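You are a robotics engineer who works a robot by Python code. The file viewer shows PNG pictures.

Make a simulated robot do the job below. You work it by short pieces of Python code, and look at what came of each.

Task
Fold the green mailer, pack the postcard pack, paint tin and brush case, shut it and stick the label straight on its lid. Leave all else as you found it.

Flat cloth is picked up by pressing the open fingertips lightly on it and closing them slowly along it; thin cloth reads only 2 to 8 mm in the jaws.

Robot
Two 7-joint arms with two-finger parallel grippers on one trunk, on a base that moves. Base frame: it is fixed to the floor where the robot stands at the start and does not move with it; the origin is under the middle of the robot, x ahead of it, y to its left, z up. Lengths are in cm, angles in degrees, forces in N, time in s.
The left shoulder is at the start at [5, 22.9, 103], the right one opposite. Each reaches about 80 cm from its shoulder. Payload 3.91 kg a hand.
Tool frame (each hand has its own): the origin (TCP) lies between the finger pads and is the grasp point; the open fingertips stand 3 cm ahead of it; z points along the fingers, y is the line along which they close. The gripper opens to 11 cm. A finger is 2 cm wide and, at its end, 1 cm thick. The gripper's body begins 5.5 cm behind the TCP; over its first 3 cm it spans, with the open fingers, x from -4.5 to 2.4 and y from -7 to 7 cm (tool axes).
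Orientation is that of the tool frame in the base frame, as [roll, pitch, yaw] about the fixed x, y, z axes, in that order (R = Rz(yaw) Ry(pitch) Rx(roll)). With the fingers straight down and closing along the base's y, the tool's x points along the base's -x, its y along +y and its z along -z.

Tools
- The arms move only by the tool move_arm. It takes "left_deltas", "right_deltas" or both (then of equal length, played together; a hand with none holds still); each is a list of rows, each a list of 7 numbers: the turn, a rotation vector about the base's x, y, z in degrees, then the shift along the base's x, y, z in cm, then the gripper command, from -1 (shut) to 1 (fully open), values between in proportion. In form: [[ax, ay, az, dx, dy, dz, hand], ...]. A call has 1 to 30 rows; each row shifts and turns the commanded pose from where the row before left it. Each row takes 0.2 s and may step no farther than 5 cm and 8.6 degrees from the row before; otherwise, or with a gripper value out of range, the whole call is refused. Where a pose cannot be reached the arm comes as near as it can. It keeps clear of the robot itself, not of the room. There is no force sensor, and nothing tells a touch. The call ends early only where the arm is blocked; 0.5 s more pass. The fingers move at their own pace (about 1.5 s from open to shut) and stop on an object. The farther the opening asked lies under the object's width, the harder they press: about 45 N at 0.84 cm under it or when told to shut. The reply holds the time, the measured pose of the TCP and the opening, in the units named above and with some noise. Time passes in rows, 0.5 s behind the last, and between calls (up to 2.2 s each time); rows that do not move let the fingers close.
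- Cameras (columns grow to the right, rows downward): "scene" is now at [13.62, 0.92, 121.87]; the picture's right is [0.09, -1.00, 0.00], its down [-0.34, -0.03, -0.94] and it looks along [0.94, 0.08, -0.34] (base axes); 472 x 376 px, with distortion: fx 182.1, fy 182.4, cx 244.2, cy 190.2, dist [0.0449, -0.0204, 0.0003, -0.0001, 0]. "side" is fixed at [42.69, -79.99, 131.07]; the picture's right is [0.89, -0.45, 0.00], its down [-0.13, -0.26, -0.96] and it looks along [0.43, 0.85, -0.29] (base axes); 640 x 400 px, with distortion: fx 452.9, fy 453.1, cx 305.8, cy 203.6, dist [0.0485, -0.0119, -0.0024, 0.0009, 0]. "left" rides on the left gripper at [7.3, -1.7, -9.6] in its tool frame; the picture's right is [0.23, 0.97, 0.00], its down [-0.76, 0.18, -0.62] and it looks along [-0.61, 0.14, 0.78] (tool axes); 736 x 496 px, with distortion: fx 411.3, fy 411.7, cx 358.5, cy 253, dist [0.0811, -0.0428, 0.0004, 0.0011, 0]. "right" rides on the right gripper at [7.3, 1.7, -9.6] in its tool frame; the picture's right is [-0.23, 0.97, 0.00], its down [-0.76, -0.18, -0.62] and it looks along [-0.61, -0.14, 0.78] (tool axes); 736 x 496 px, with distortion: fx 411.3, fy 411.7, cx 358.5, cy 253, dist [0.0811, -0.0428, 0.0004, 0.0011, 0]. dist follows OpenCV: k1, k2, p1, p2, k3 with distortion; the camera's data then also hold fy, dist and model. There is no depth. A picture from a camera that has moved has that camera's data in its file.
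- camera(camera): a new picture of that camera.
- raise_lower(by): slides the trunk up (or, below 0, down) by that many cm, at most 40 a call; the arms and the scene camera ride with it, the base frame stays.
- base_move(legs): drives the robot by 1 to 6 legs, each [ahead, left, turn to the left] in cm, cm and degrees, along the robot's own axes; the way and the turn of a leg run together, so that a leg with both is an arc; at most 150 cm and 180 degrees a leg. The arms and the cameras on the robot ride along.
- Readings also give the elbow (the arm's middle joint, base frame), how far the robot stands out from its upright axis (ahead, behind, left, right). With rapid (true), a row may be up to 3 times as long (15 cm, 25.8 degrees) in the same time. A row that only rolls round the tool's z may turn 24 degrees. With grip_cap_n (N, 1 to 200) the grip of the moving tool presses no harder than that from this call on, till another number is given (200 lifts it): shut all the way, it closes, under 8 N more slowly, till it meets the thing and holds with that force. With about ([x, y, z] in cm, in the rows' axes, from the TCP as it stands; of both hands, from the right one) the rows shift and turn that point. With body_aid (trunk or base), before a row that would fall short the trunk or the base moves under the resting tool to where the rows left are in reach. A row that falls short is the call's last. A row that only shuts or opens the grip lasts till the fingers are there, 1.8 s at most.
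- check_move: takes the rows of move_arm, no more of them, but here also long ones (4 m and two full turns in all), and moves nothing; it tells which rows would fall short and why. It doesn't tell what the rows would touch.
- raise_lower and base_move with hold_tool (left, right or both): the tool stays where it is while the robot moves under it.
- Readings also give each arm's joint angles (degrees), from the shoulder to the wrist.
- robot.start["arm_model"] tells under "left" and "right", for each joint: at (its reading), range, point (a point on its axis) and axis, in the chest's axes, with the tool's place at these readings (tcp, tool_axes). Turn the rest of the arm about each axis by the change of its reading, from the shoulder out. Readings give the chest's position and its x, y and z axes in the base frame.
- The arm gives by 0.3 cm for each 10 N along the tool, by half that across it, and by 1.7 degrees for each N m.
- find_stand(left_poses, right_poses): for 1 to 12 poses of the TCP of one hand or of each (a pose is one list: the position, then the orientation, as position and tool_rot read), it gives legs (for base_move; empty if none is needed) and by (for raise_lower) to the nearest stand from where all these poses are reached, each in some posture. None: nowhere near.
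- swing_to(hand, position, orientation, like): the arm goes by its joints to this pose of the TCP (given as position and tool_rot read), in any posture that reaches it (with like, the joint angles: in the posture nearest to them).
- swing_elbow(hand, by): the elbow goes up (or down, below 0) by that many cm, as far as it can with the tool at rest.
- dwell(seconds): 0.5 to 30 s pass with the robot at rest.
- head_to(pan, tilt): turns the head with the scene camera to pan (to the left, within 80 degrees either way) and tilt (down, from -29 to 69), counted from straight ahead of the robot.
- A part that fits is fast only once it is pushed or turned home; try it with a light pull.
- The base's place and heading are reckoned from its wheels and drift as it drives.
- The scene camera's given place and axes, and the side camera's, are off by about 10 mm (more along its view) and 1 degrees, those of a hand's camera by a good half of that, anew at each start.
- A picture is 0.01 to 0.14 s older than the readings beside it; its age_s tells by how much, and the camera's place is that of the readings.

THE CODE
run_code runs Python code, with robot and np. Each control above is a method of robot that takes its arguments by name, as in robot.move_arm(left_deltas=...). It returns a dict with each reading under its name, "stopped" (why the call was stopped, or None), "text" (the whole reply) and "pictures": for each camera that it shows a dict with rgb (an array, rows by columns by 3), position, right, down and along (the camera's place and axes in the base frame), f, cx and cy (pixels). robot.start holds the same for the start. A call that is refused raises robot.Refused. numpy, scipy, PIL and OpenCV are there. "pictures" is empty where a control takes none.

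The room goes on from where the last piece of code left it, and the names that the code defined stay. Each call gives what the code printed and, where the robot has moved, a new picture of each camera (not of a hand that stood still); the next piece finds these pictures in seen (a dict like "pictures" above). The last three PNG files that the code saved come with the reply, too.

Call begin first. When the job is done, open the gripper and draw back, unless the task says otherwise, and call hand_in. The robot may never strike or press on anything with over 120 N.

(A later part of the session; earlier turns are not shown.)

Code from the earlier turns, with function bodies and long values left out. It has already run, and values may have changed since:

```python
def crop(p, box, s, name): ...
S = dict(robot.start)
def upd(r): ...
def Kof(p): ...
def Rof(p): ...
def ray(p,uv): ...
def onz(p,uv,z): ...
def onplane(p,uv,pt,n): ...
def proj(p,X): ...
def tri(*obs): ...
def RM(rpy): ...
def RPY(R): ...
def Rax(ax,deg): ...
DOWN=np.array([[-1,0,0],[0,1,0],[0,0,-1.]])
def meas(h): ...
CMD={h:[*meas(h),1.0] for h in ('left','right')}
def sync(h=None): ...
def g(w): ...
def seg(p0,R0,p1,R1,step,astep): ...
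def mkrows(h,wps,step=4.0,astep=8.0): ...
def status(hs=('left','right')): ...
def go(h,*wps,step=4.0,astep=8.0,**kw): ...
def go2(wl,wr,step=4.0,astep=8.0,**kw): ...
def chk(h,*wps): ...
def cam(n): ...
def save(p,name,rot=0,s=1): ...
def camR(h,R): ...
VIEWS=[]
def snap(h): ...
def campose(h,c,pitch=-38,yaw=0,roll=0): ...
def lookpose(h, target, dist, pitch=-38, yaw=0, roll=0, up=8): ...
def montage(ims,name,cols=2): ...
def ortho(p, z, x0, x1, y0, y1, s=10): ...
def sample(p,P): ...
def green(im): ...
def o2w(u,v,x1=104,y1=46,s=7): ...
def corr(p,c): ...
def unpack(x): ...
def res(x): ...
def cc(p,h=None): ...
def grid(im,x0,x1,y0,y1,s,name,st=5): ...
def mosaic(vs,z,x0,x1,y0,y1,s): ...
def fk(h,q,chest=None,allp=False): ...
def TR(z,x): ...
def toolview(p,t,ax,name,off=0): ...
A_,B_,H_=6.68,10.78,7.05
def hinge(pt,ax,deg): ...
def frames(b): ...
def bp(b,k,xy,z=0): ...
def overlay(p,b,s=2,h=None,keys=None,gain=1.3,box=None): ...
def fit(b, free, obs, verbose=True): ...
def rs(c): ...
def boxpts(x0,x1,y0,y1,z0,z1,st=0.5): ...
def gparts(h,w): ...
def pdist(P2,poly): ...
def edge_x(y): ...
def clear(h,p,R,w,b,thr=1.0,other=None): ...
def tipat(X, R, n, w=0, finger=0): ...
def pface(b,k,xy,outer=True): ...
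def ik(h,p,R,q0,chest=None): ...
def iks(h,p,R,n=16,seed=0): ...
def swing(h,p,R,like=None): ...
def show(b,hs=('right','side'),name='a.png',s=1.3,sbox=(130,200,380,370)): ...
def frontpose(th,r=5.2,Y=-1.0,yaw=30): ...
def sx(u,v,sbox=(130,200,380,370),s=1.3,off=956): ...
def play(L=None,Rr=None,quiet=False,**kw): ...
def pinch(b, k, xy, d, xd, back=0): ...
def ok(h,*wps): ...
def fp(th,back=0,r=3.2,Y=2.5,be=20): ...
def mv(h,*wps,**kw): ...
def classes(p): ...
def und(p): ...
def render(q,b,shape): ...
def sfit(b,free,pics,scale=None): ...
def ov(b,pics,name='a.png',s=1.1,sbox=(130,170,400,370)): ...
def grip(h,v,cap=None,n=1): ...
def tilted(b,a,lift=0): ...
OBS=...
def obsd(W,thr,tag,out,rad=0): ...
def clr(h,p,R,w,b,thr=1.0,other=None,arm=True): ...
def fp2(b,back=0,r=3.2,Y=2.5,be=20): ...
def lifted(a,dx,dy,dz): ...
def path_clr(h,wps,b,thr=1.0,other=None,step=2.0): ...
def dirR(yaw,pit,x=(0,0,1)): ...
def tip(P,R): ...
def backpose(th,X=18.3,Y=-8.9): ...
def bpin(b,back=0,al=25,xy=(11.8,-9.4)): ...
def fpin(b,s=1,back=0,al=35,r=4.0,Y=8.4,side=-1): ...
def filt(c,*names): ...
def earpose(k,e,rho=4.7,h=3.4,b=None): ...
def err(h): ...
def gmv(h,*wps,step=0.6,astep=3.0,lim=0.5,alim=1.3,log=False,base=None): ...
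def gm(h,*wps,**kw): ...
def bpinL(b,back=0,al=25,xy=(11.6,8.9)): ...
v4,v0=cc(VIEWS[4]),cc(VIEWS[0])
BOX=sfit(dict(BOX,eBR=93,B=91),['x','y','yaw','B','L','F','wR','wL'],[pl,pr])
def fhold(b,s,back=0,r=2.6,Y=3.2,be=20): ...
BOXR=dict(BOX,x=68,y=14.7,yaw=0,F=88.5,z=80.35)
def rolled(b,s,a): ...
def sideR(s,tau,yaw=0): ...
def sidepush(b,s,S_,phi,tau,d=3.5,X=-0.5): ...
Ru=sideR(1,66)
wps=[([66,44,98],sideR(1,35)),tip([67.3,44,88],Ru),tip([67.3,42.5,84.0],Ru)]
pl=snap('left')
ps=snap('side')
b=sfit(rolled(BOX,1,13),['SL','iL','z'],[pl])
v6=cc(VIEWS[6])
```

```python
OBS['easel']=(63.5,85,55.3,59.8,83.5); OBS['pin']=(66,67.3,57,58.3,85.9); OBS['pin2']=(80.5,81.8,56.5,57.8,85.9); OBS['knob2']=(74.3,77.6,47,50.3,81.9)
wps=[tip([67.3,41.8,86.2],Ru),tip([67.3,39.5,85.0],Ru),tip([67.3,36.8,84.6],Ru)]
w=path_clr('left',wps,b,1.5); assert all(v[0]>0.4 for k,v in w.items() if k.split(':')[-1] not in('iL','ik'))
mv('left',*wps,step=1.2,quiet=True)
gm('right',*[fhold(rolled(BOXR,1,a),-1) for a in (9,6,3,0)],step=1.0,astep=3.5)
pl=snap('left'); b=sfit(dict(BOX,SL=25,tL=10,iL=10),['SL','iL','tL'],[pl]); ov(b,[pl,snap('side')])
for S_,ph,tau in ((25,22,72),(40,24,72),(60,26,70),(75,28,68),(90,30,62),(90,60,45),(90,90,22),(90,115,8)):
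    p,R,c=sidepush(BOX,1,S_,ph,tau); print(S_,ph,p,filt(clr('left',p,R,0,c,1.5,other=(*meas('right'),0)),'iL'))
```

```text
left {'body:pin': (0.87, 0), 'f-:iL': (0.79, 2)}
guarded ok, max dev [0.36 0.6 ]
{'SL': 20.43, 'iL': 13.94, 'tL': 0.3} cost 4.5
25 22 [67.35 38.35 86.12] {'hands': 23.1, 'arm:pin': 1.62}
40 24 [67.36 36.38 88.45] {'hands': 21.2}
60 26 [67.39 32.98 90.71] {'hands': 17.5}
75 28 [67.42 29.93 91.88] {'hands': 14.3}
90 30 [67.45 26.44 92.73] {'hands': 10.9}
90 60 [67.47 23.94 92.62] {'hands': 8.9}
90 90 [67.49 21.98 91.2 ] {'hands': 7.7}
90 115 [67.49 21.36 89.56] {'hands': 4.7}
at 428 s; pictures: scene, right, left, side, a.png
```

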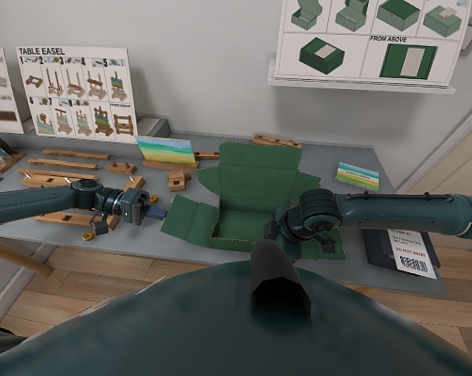

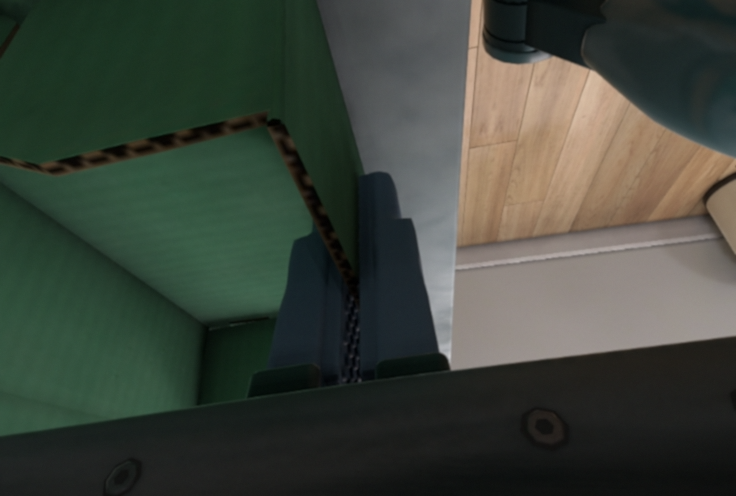

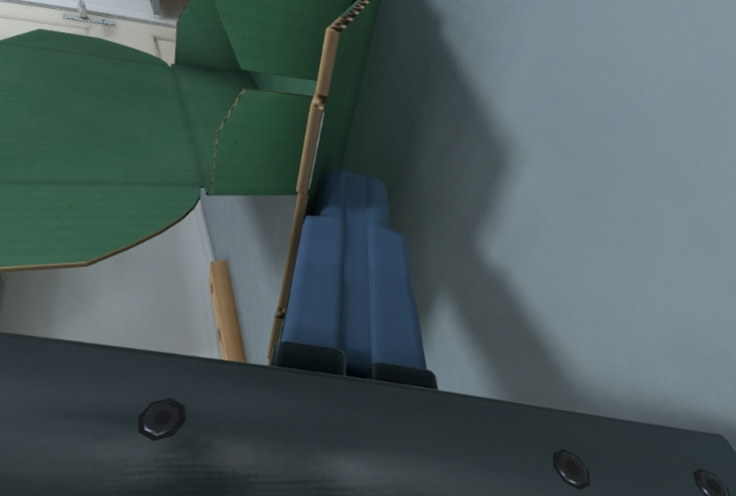

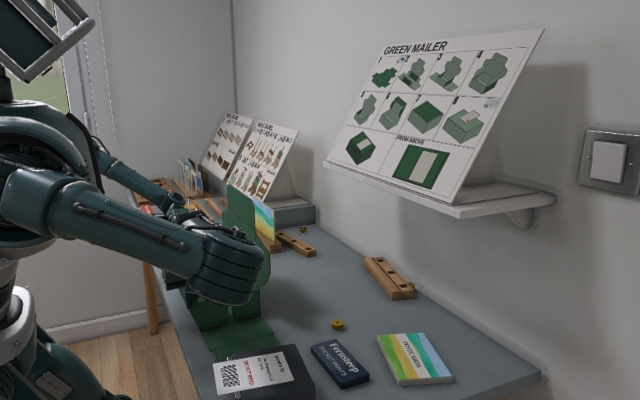

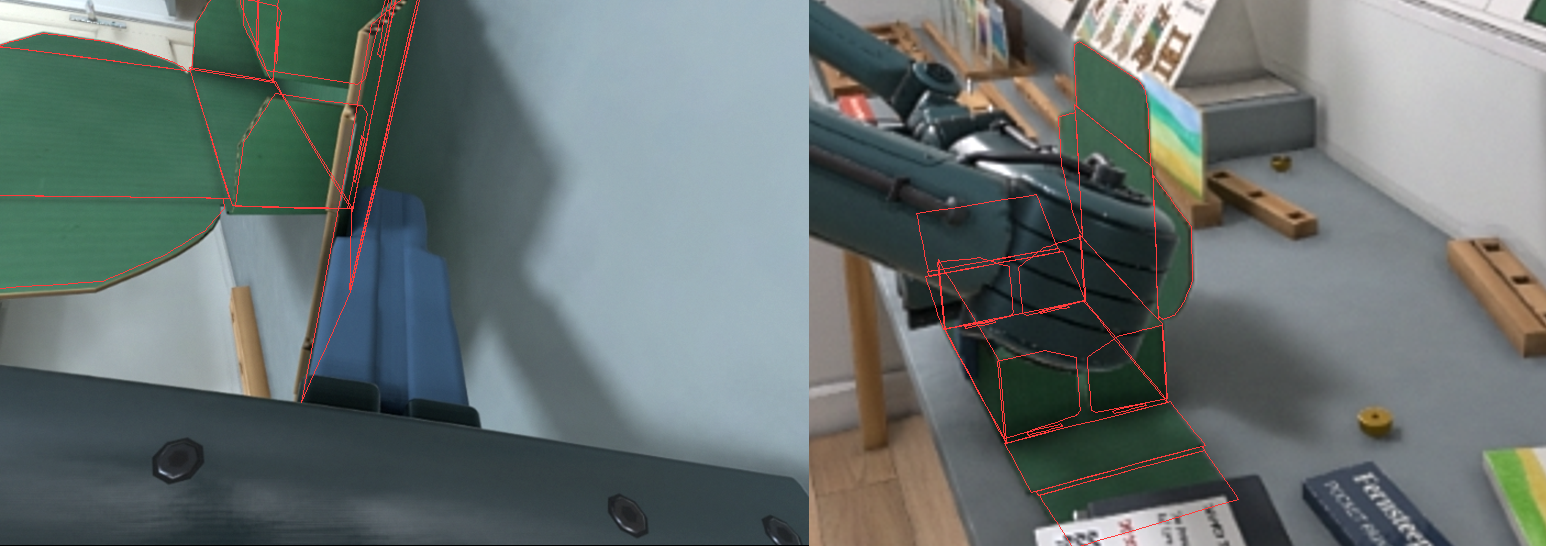

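```python
gm('left',*[sidepush(BOX,1,*a)[:2] for a in ((25,18,70),(35,20,70),(45,22,70),(55,24,70),(63,25,69),(70,26,68))],step=1.0)
pl=snap('left');pr=snap('right'); ov(dict(BOX,SL=70,tL=13,iL=13),[pl,pr]); crop(cam('scene'),(140,130,300,270),6,'b.png')
```

```text
guarded ok, max dev [0.46 0.62]
at 437 s; pictures: scene, left, side, a.png, b.png
```

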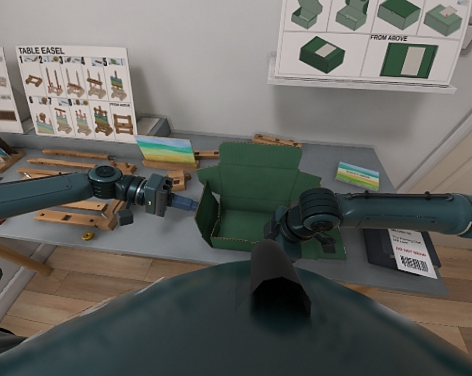

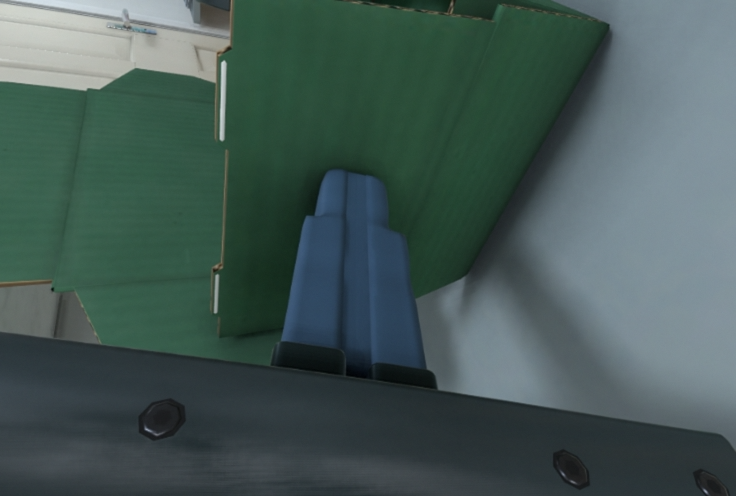

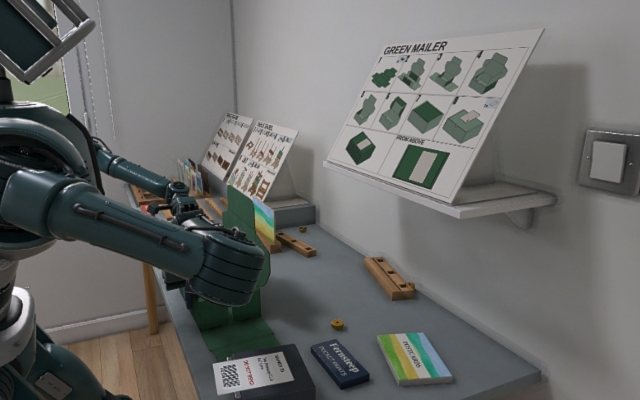

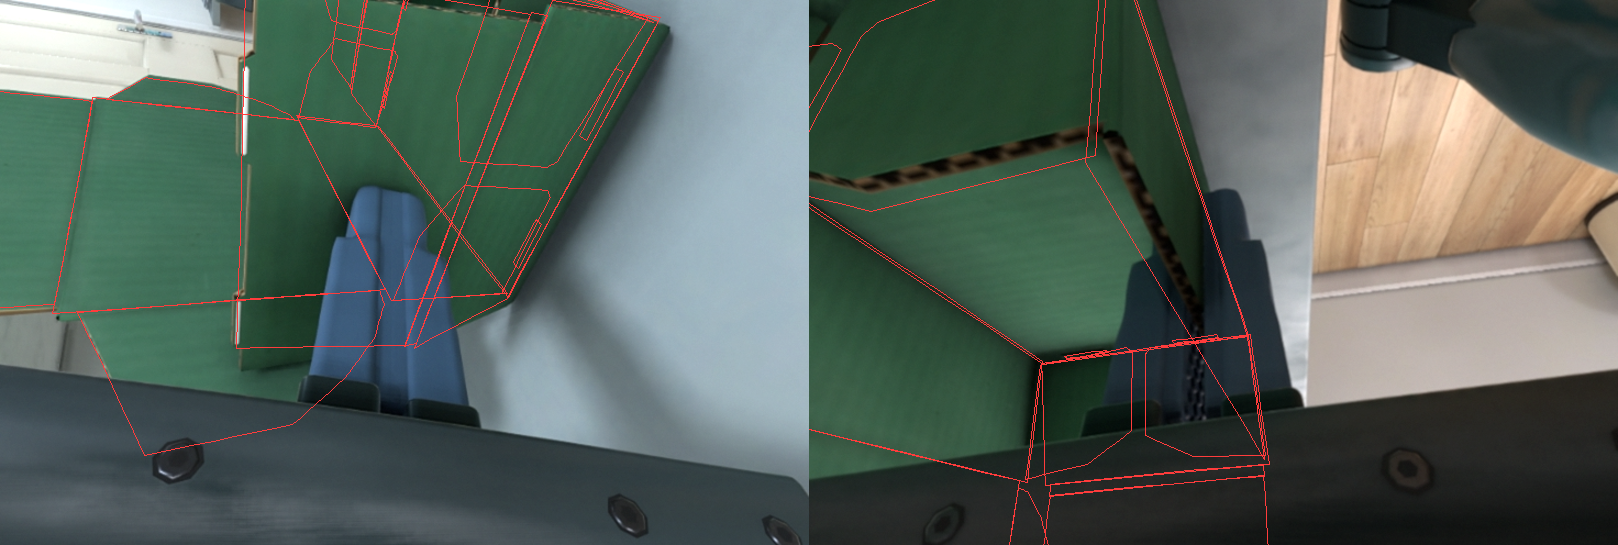

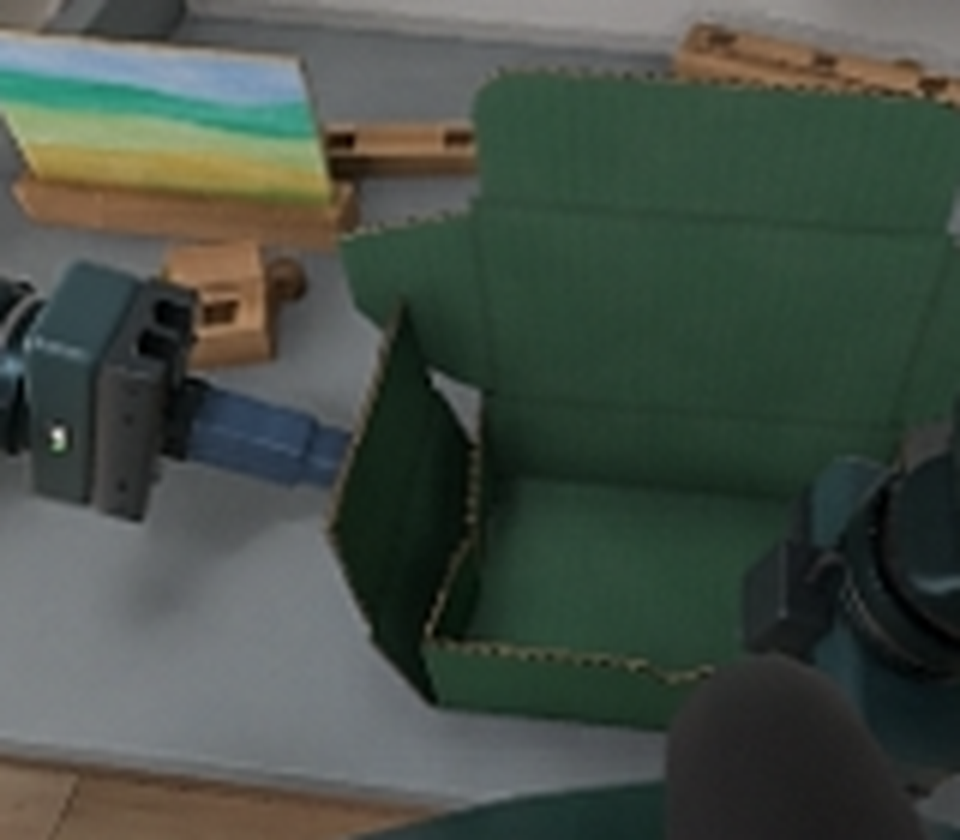

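```python
gm('left',*[sidepush(BOX,1,*a)[:2] for a in ((78,27,66),(85,29,63),(89,35,58),(90,45,52),(90,58,44),(90,70,36),(90,82,28),(90,94,20))],step=0.8,astep=4)
pl=snap('left');pr=snap('right'); ov(dict(BOX,SL=90,tL=47,iL=47),[pl,pr]); crop(cam('scene'),(160,130,320,270),6,'b.png')
```

```text
guarded ok, max dev [0.44 0.5 ]
at 448 s; pictures: scene, left, side, a.png, b.png
```

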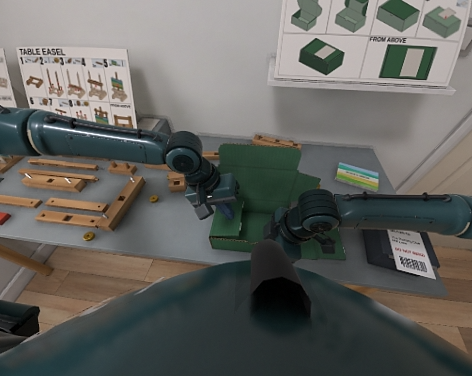

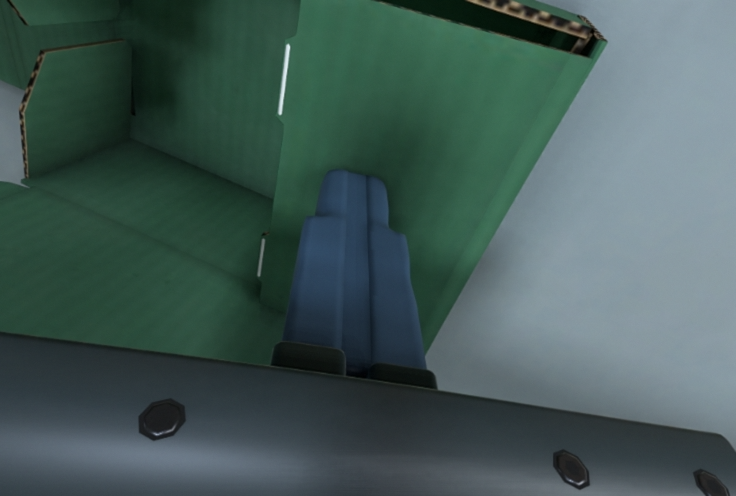

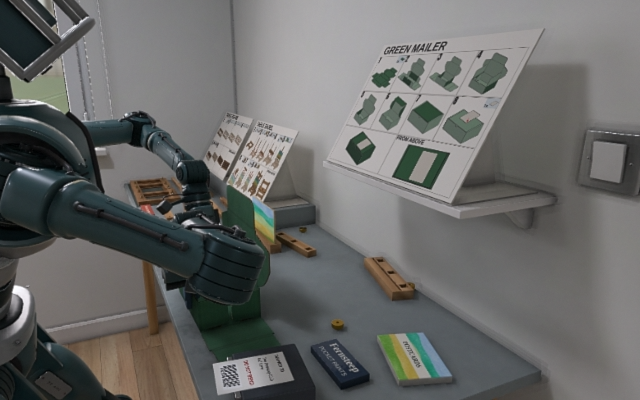

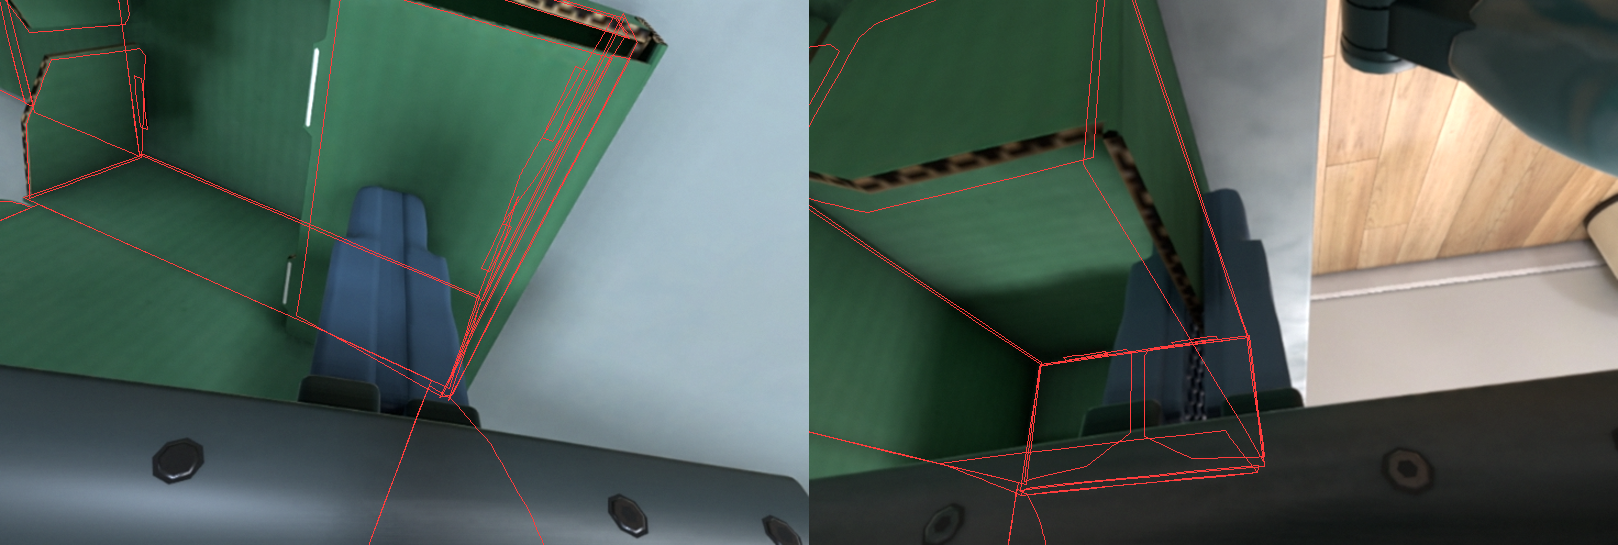

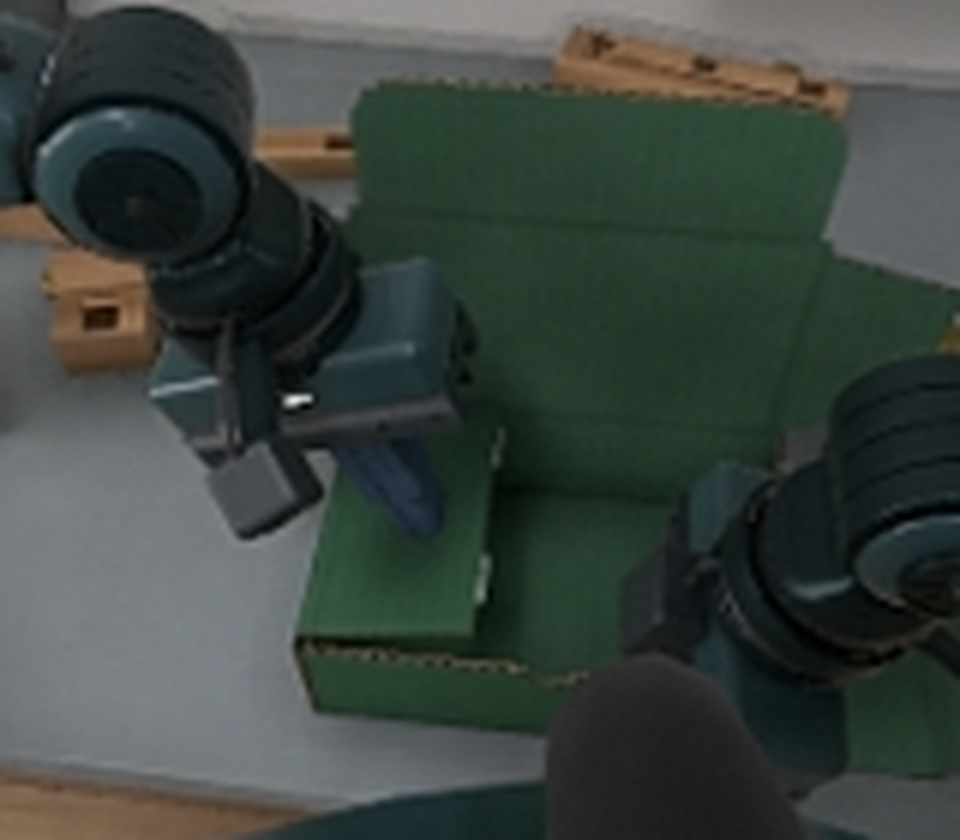

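```python
gm('left',*[sidepush(BOX,1,*a,d=4.0)[:2] for a in ((90,104,16),(90,114,14),(90,122,13),(90,130,12))],step=0.6,astep=4)
pl=snap('left');pr=snap('right'); ov(dict(BOX,SL=90,tL=65,iL=65),[pl,pr],'b.png')
mv('left',*[sidepush(BOX,1,*a,d=3.8)[:2] for a in ((90,110,15),(88,90,22),(80,76,35),(68,66,48),(55,58,58),(45,50,62))],step=1.2,astep=5,quiet=True)
mv('left',(CMD['left'][0]+[0,3.5,1.5],None))
pl=snap('left');pr=snap('right'); b=sfit(dict(BOX,SL=52,tL=35,iL=35),['SL','iL'],[pl]); ov(b,[pl,pr]); crop(cam('scene'),(140,130,300,270),6,'c.png')
```

```text
guarded ok, max dev [0.39 0.36]
left pos [67.28 37.41 91.83] rpy [-117.9   -0.1 -179.2] w 0.0 err [-0.1   0.02  0.03] [-0.1  0.1  0.3] J [59.0, 76.6, -85.5, 105.9, 146.8, -51.9, -7.7] elb [42.77, 67.02, 112.98]
{'SL': 71.47, 'iL': 40.41} cost 4.6
at 456 s; pictures: scene, left, side, b.png, a.png, c.png
```

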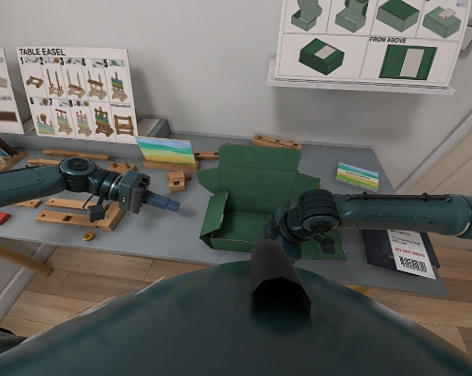

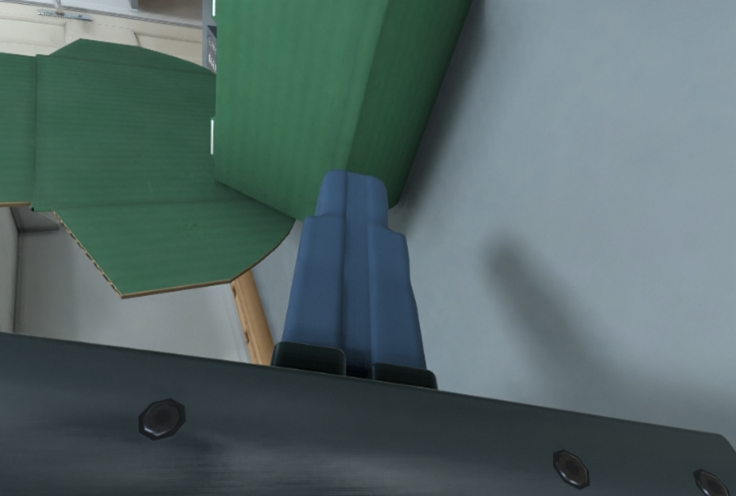

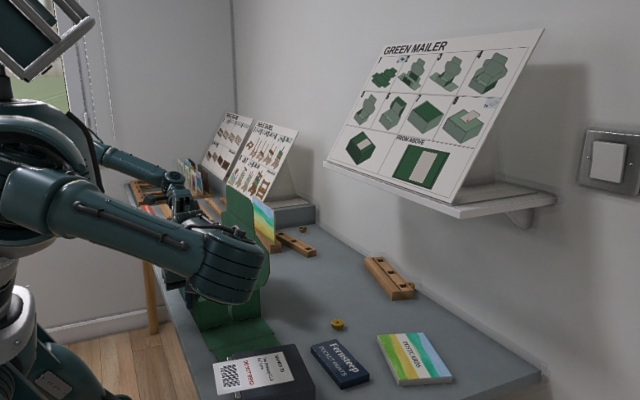

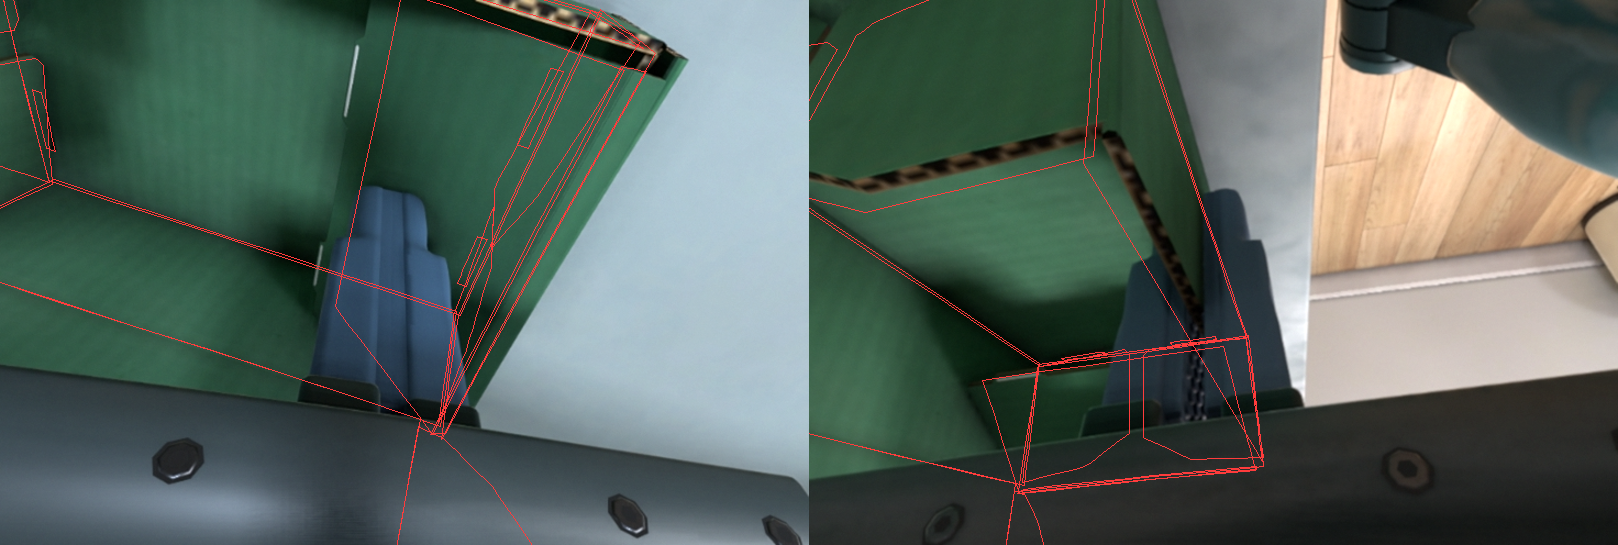

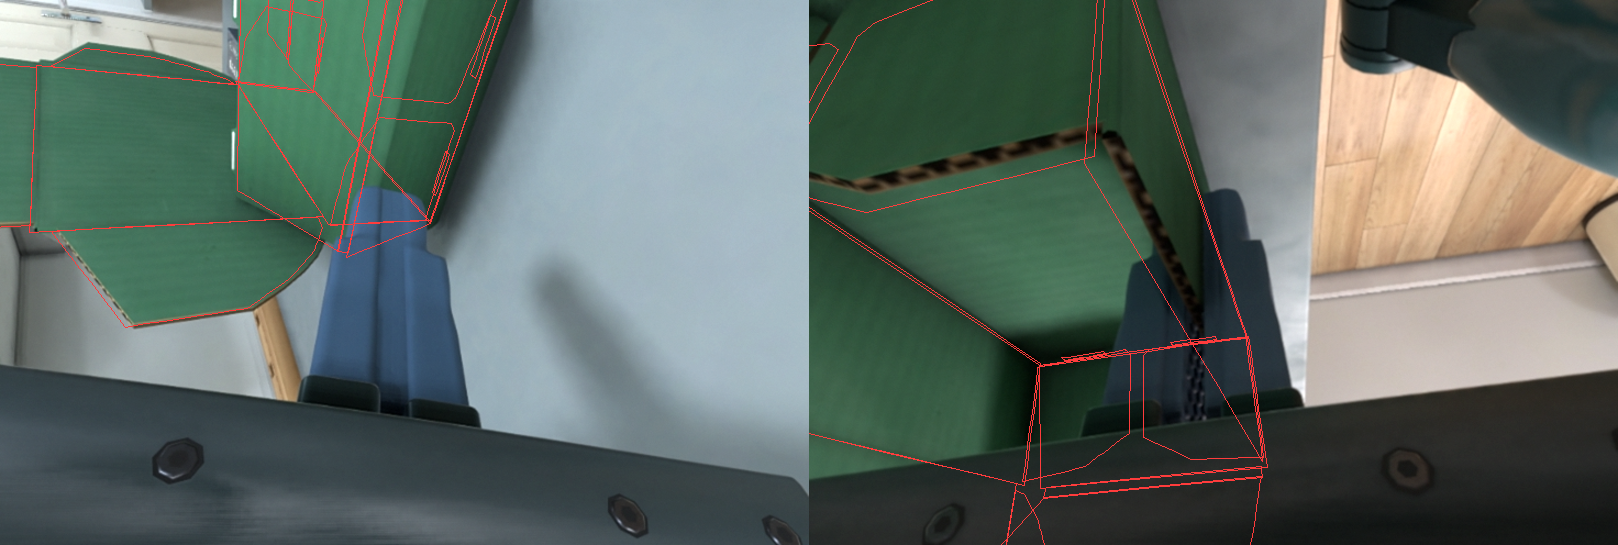

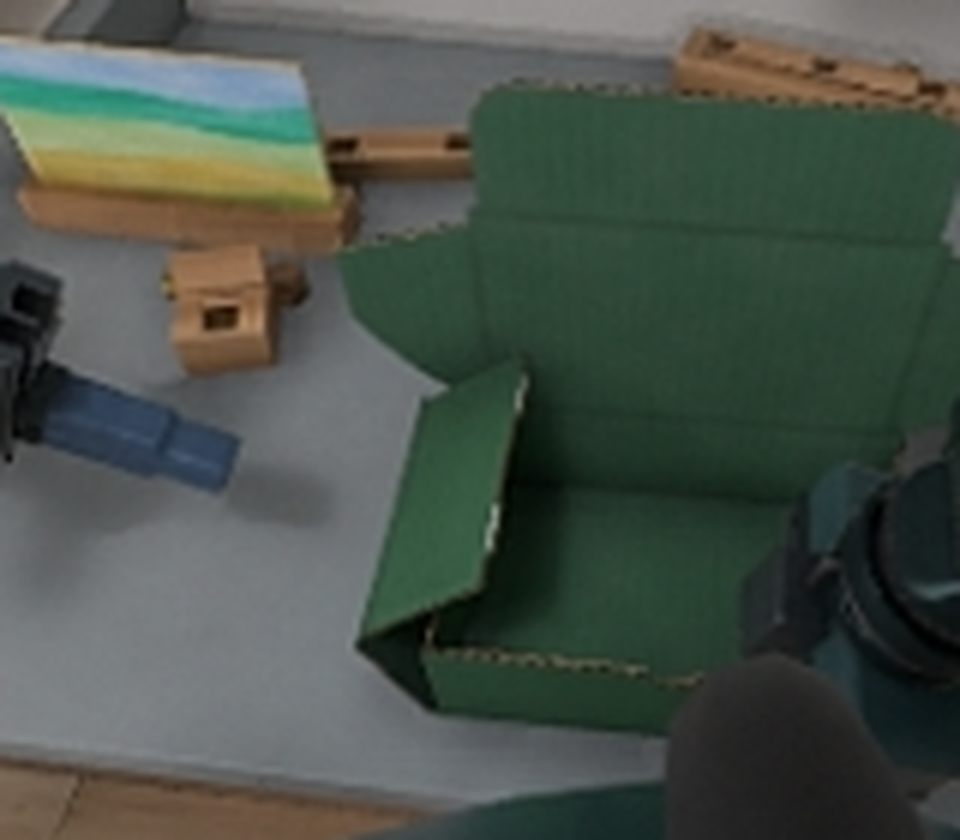

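```python
def straddle(b,s,S_,phi,ro=3.6,d=3.8,X=-0.3,extra=0,back=0):
    k='L' if s>0 else 'R'; c=dict(b); c['S'+k]=S_; c['t'+k]=c['i'+k]=phi/2
    Po=bp(c,'S'+k,(X,s*(B_+ro)),-0.205); Pi=bp(c,'i'+k,(X,s*(18.63+d)),-0.205)
    v=Pi-Po; w=np.linalg.norm(v); xb=frames(c)['base'][:3,0]
    tau=(90-S_)+(180-phi)/2; R=sideR(s,tau,b['yaw']); w=abs(v@R[:,1])
    # keep both contacts at the fingertip depth of the shallower one
    return (Po+Pi)/2-R[:,2]*(3+back),R,g(w+extra),c,w
BOX['y']=15.05
seqS=[(66,90),(74,93),(82,98),(88,106),(90,116),(90,125),(90,134),(90,142),(90,150)]
for a in [(58,88)]+seqS[1::2]:
    p,R,gg,c,w=straddle(BOX,1,*a,d=3.65); print(a,p,round(w,2),filt(clr('left',p,R,w,c,1.2,other=(*meas('right'),0)),'iL','SL','tL'))
p,R,gg,c,w=straddle(BOX,1,58,88,d=3.65,extra=1.6)
mv('left',(p-R[:,2]*5+[0,0,1],R,gg),quiet=True,grip_cap_n=15); gm('left',(p,R,gg),step=1.2)
pl=snap('left'); ov(c,[pl],'b.png')
gm('left',*[straddle(BOX,1,*a,d=3.65,extra=0.3)[:3] for a in seqS],step=1.3,astep=8)
pl=snap('left');pr=snap('right'); ov(straddle(BOX,1,*seqS[-1])[3],[pl,pr]); print(S['left_grip_width'],(CMD['left'][2]+1)*5.5)
```

```text
(58, 88) [67.62 30.15 86.83] 6.02 {'hands': 14.2}
(74, 93) [67.64 28.05 87.72] 5.81 {'hands': 11.6}
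(88, 106) [67.65 25.95 87.83] 5.19 {'f+:eBL': 0.73, 'f+:eFL': 0.99, 'hands': 10.3}
(90, 125) [67.66 25.48 87.5 ] 4.19 {'f+:eBL': 0.61, 'f+:eFL': 0.87, 'hands': 10.1}
(90, 142) [67.66 25.41 87.23] 3.21 {'f+:eBL': 0.61, 'f+:eFL': 0.87, 'hands': 9.3}
guarded ok, max dev [0.3  0.28]
guarded ok, max dev [0.43 0.75]
2.86 3.0308604858206696
at 470 s; pictures: scene, left, side, b.png, a.png
```

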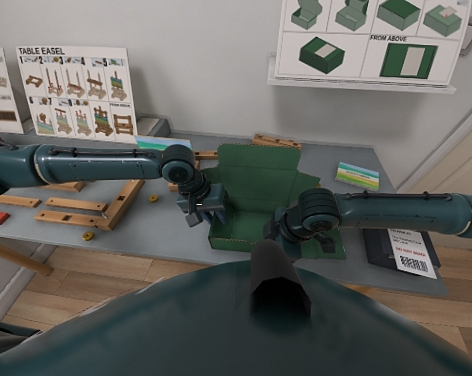

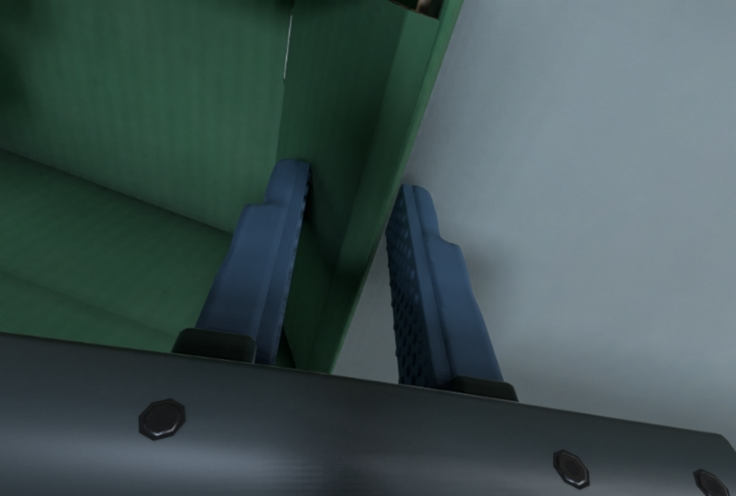

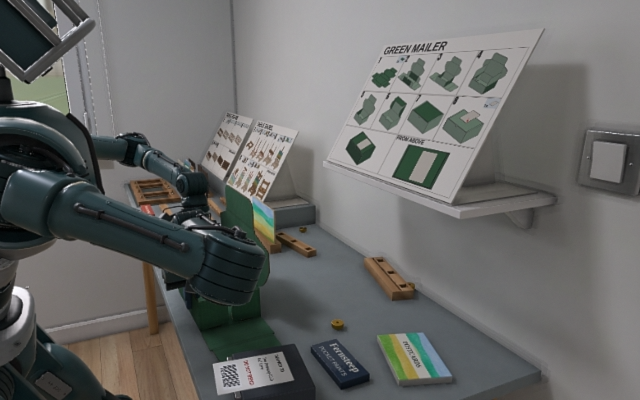

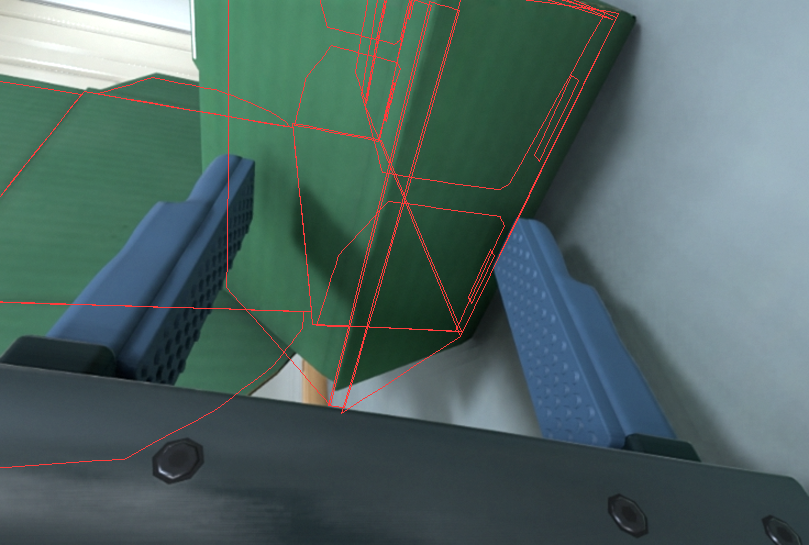

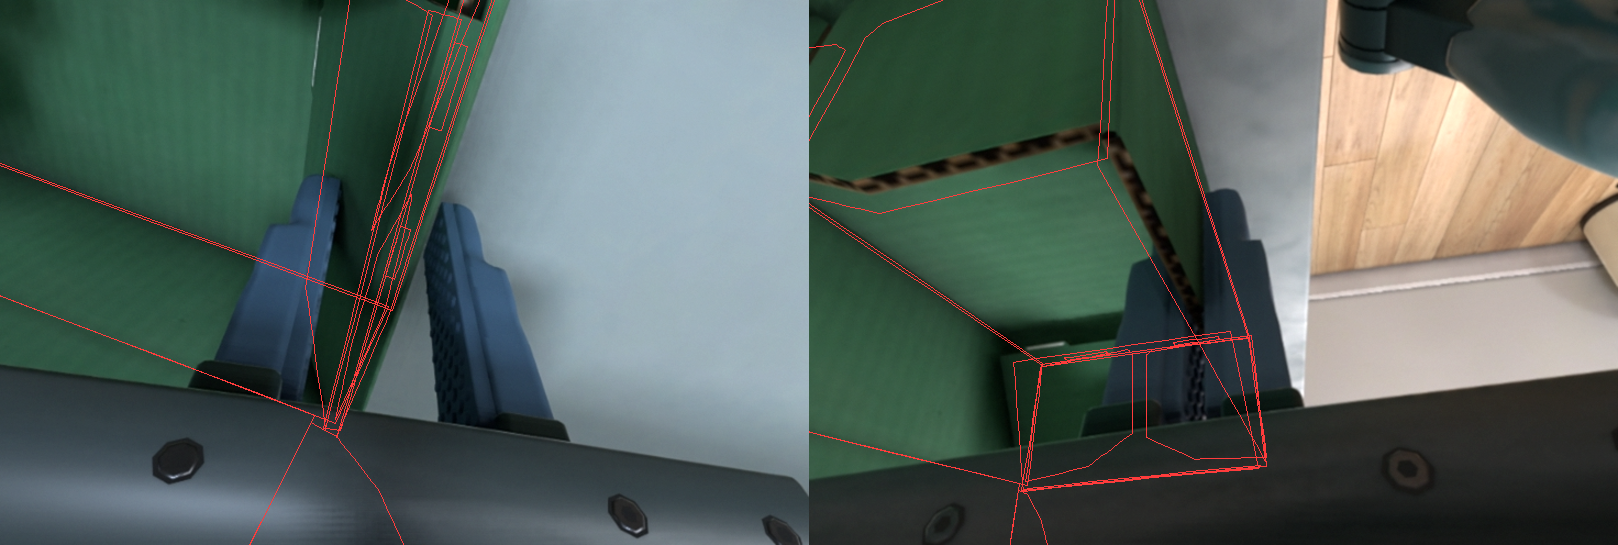

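```python
BOX['y']=15.1
st=[(90,154,2.9,4.3),(90,159,2.3,4.9),(90,164,1.8,5.4),(90,169,1.6,5.6),(90,173,1.5,5.7)]
for S_,ph,ro,d in st:
    p,R,gg,c,w=straddle(BOX,1,S_,ph,ro,d,extra=0.25); gm('left',(p,R,gg),step=1.3,astep=8); grip('left',gg); print(round(w+.25,2))
pl=snap('left');pr=snap('right'); ov(c,[pl,pr])
```

```text
guarded ok, max dev [0.31 0.51]
left width 3.07
3.04
guarded ok, max dev [0.34 0.3 ]
left width 2.92
2.89
guarded ok, max dev [0.36 0.73]
left width 2.66
2.61
guarded ok, max dev [0.58 0.62]
left width 2.34
2.18
GUARD at row 0 of 1 left [-0.3  -0.44  0.82] [-1.29 -0.61 -0.01]
Traceback (most recent call last):
  File "code93", line 5, in <module>
    p,R,gg,c,w=straddle(BOX,1,S_,ph,ro,d,extra=0.25); gm('left',(p,R,gg),step=1.3,astep=8); grip('left',gg); print(round(w+.25,2))
                                                      ~~^^^^^^^^^^^^^^^^^^^^^^^^^^^^^^^^^^
  File "code70", line 5, in gm
    if not gmv(h,*wps,base=Z0,**kw): raise RuntimeError('guard')
                                     ^^^^^^^^^^^^^^^^^^^^^^^^^^^
RuntimeError: guard
at 475 s; pictures: scene, left, side
```

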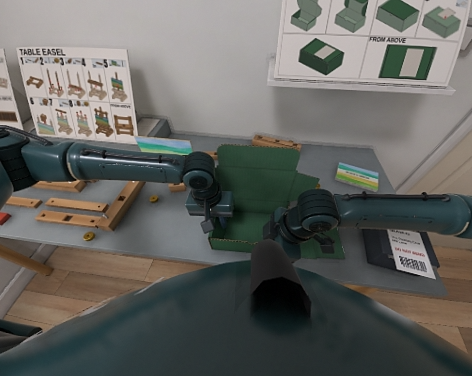

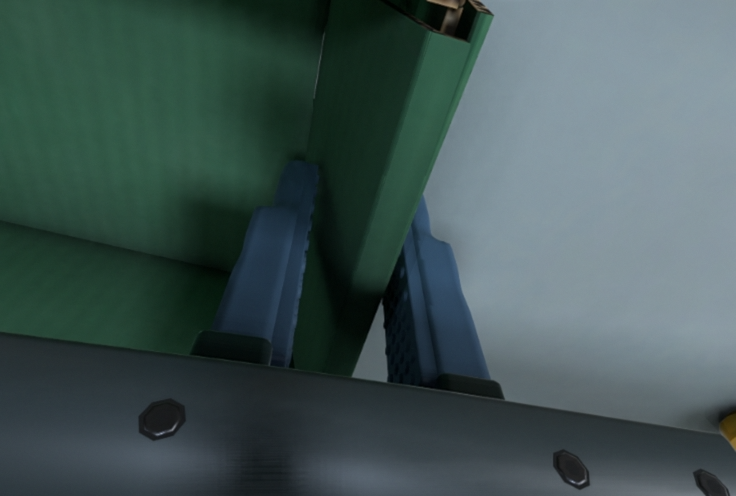

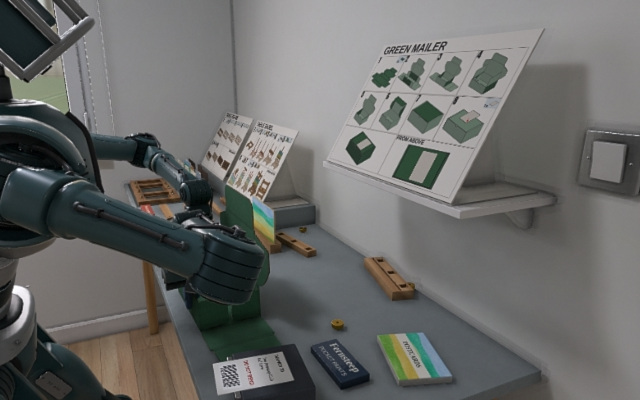

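```python
print(S['left_grip_width'],(CMD['left'][2]+1)*5.5); status()
p,R=CMD['left'][:2]
go('left',(p+[0,0,0.9],R,g(2.5)),step=0.5); grip('left',g(2.5))
pl=snap('left');pr=snap('right'); c=straddle(BOX,1,90,166)[3]; ov(c,[pl,pr]); crop(pr,(200,270,400,380),6,'b.png')
```

```text
2.31 1.7985394772795689
left pos [67.36 24.97 85.66] rpy [-175.2    0.6 -179.5] w 2.31 err [-0.3  -0.44  0.82] [-1.29 -0.61 -0.01] J [76.8, 38.2, -99.5, 114.3, 73.4, -73.6, 78.9] elb [59.72, 54.96, 111.14]
right pos [61.16 10.51 85.57] rpy [-178.2   20.2  -89.1] w 0.24 err [-0.02  0.04 -0.12] [ 0.21 -0.19  0.28] J [67.6, 37.5, -96.0, 125.0, 62.5, -64.4, -0.3] elb [58.83, -25.77, 107.01]
left pos [67.33 25.35 85.79] rpy [-176.1    0.3 -179.5] w 2.53 err [-0.33 -0.06  0.05] [-0.4 -0.3 -0. ] J [77.2, 38.2, -99.5, 114.6, 73.8, -74.8, 79.1] elb [59.92, 54.87, 111.17]
left width 2.55
at 477 s; pictures: scene, side, a.png, b.png
```

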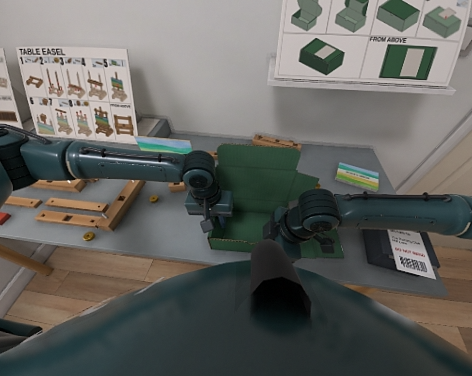

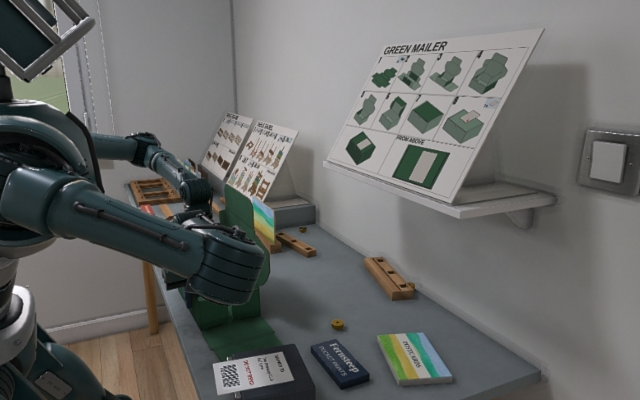

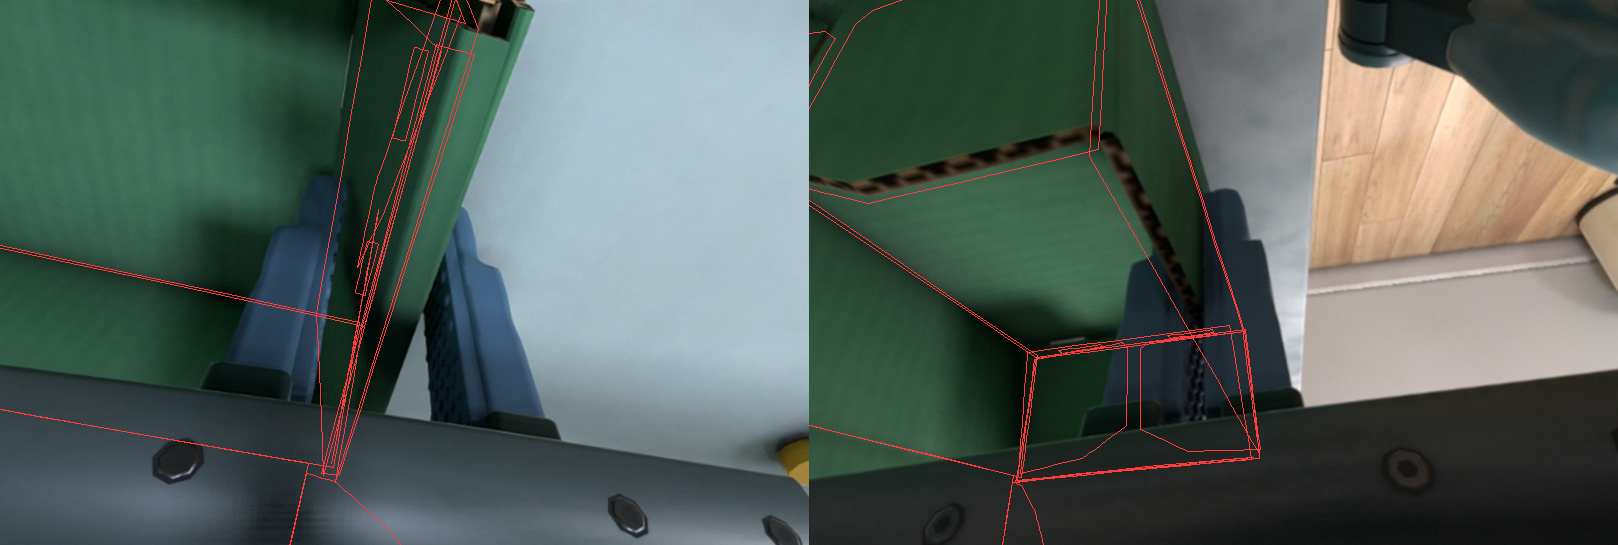

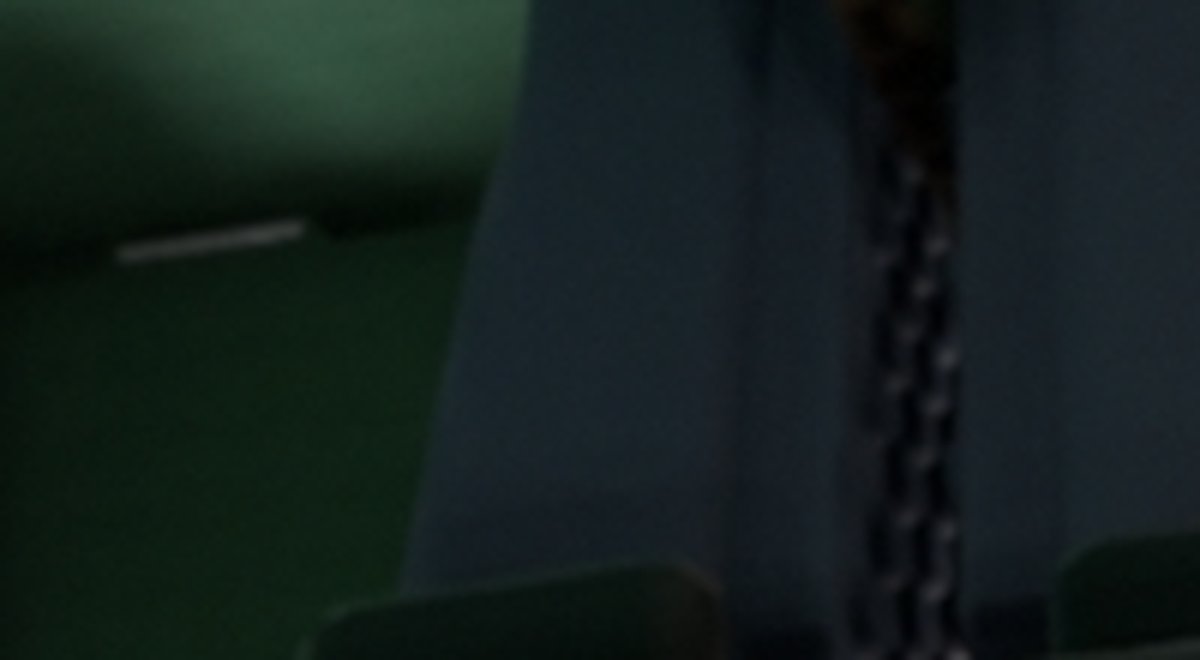

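```python
def sq(s,w,tau,z,yo,X=-0.3):
    R=sideR(s,tau,BOX['yaw']); return np.array([BOX['x']+X-0.1,yo-s*(w/2-3*np.sin(np.radians(tau))),z]),R,g(w)
def show_e(h): 
    e,a=err(h); o='right' if h=='left' else 'left'; e2,a2=err(o); print('w',S[h+'_grip_width'],'cmd',round((CMD[h][2]+1)*5.5,2),e,a,'| other',e2,a2)
z0_=CMD['left'][0][2]; print(CMD['left'][0])
for w,dz in ((2.15,0.15),(1.8,0.3),(1.45,0.45),(1.1,0.55)):
    go('left',sq(1,w,3.5,z0_+dz,26.3),quiet=True,grip_cap_n=30); grip('left',g(w)); show_e('left')
    e,a=err('left')
    if np.linalg.norm(e)>0.7 or S['left_grip_width']>w+0.45: break
pl=snap('left');pr=snap('right'); c=straddle(BOX,1,90,175)[3]; ov(c,[pl,pr]); crop(pr,(200,270,400,380),6,'b.png')
```

```text
[67.66 25.41 85.74]
left width 2.33
w 2.33 cmd 2.15 [-0.15 -0.02  0.09] [-0.4 -0.4 -0.1] | other [-0.08  0.24  0.27] [ 1.11 -0.36  0.61]
left width 2.03
w 2.03 cmd 1.8 [-0.37 -0.21 -0.02] [-0.7  -0.31  0.2 ] | other [-0.1   0.24  0.28] [ 1.31 -0.26  0.75]
left width 1.79
w 1.79 cmd 1.45 [-0.17 -0.31  0.08] [-0.8  -0.31  0.2 ] | other [0.05 0.25 0.06] [ 1.31 -0.26  0.65]
left width 1.42
w 1.42 cmd 1.1 [-0.23 -0.05 -0.02] [-1.   -0.21  0.2 ] | other [0.06 0.28 0.06] [ 1.41 -0.35  0.71]
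at 481 s; pictures: scene, left, side, a.png, b.png
```

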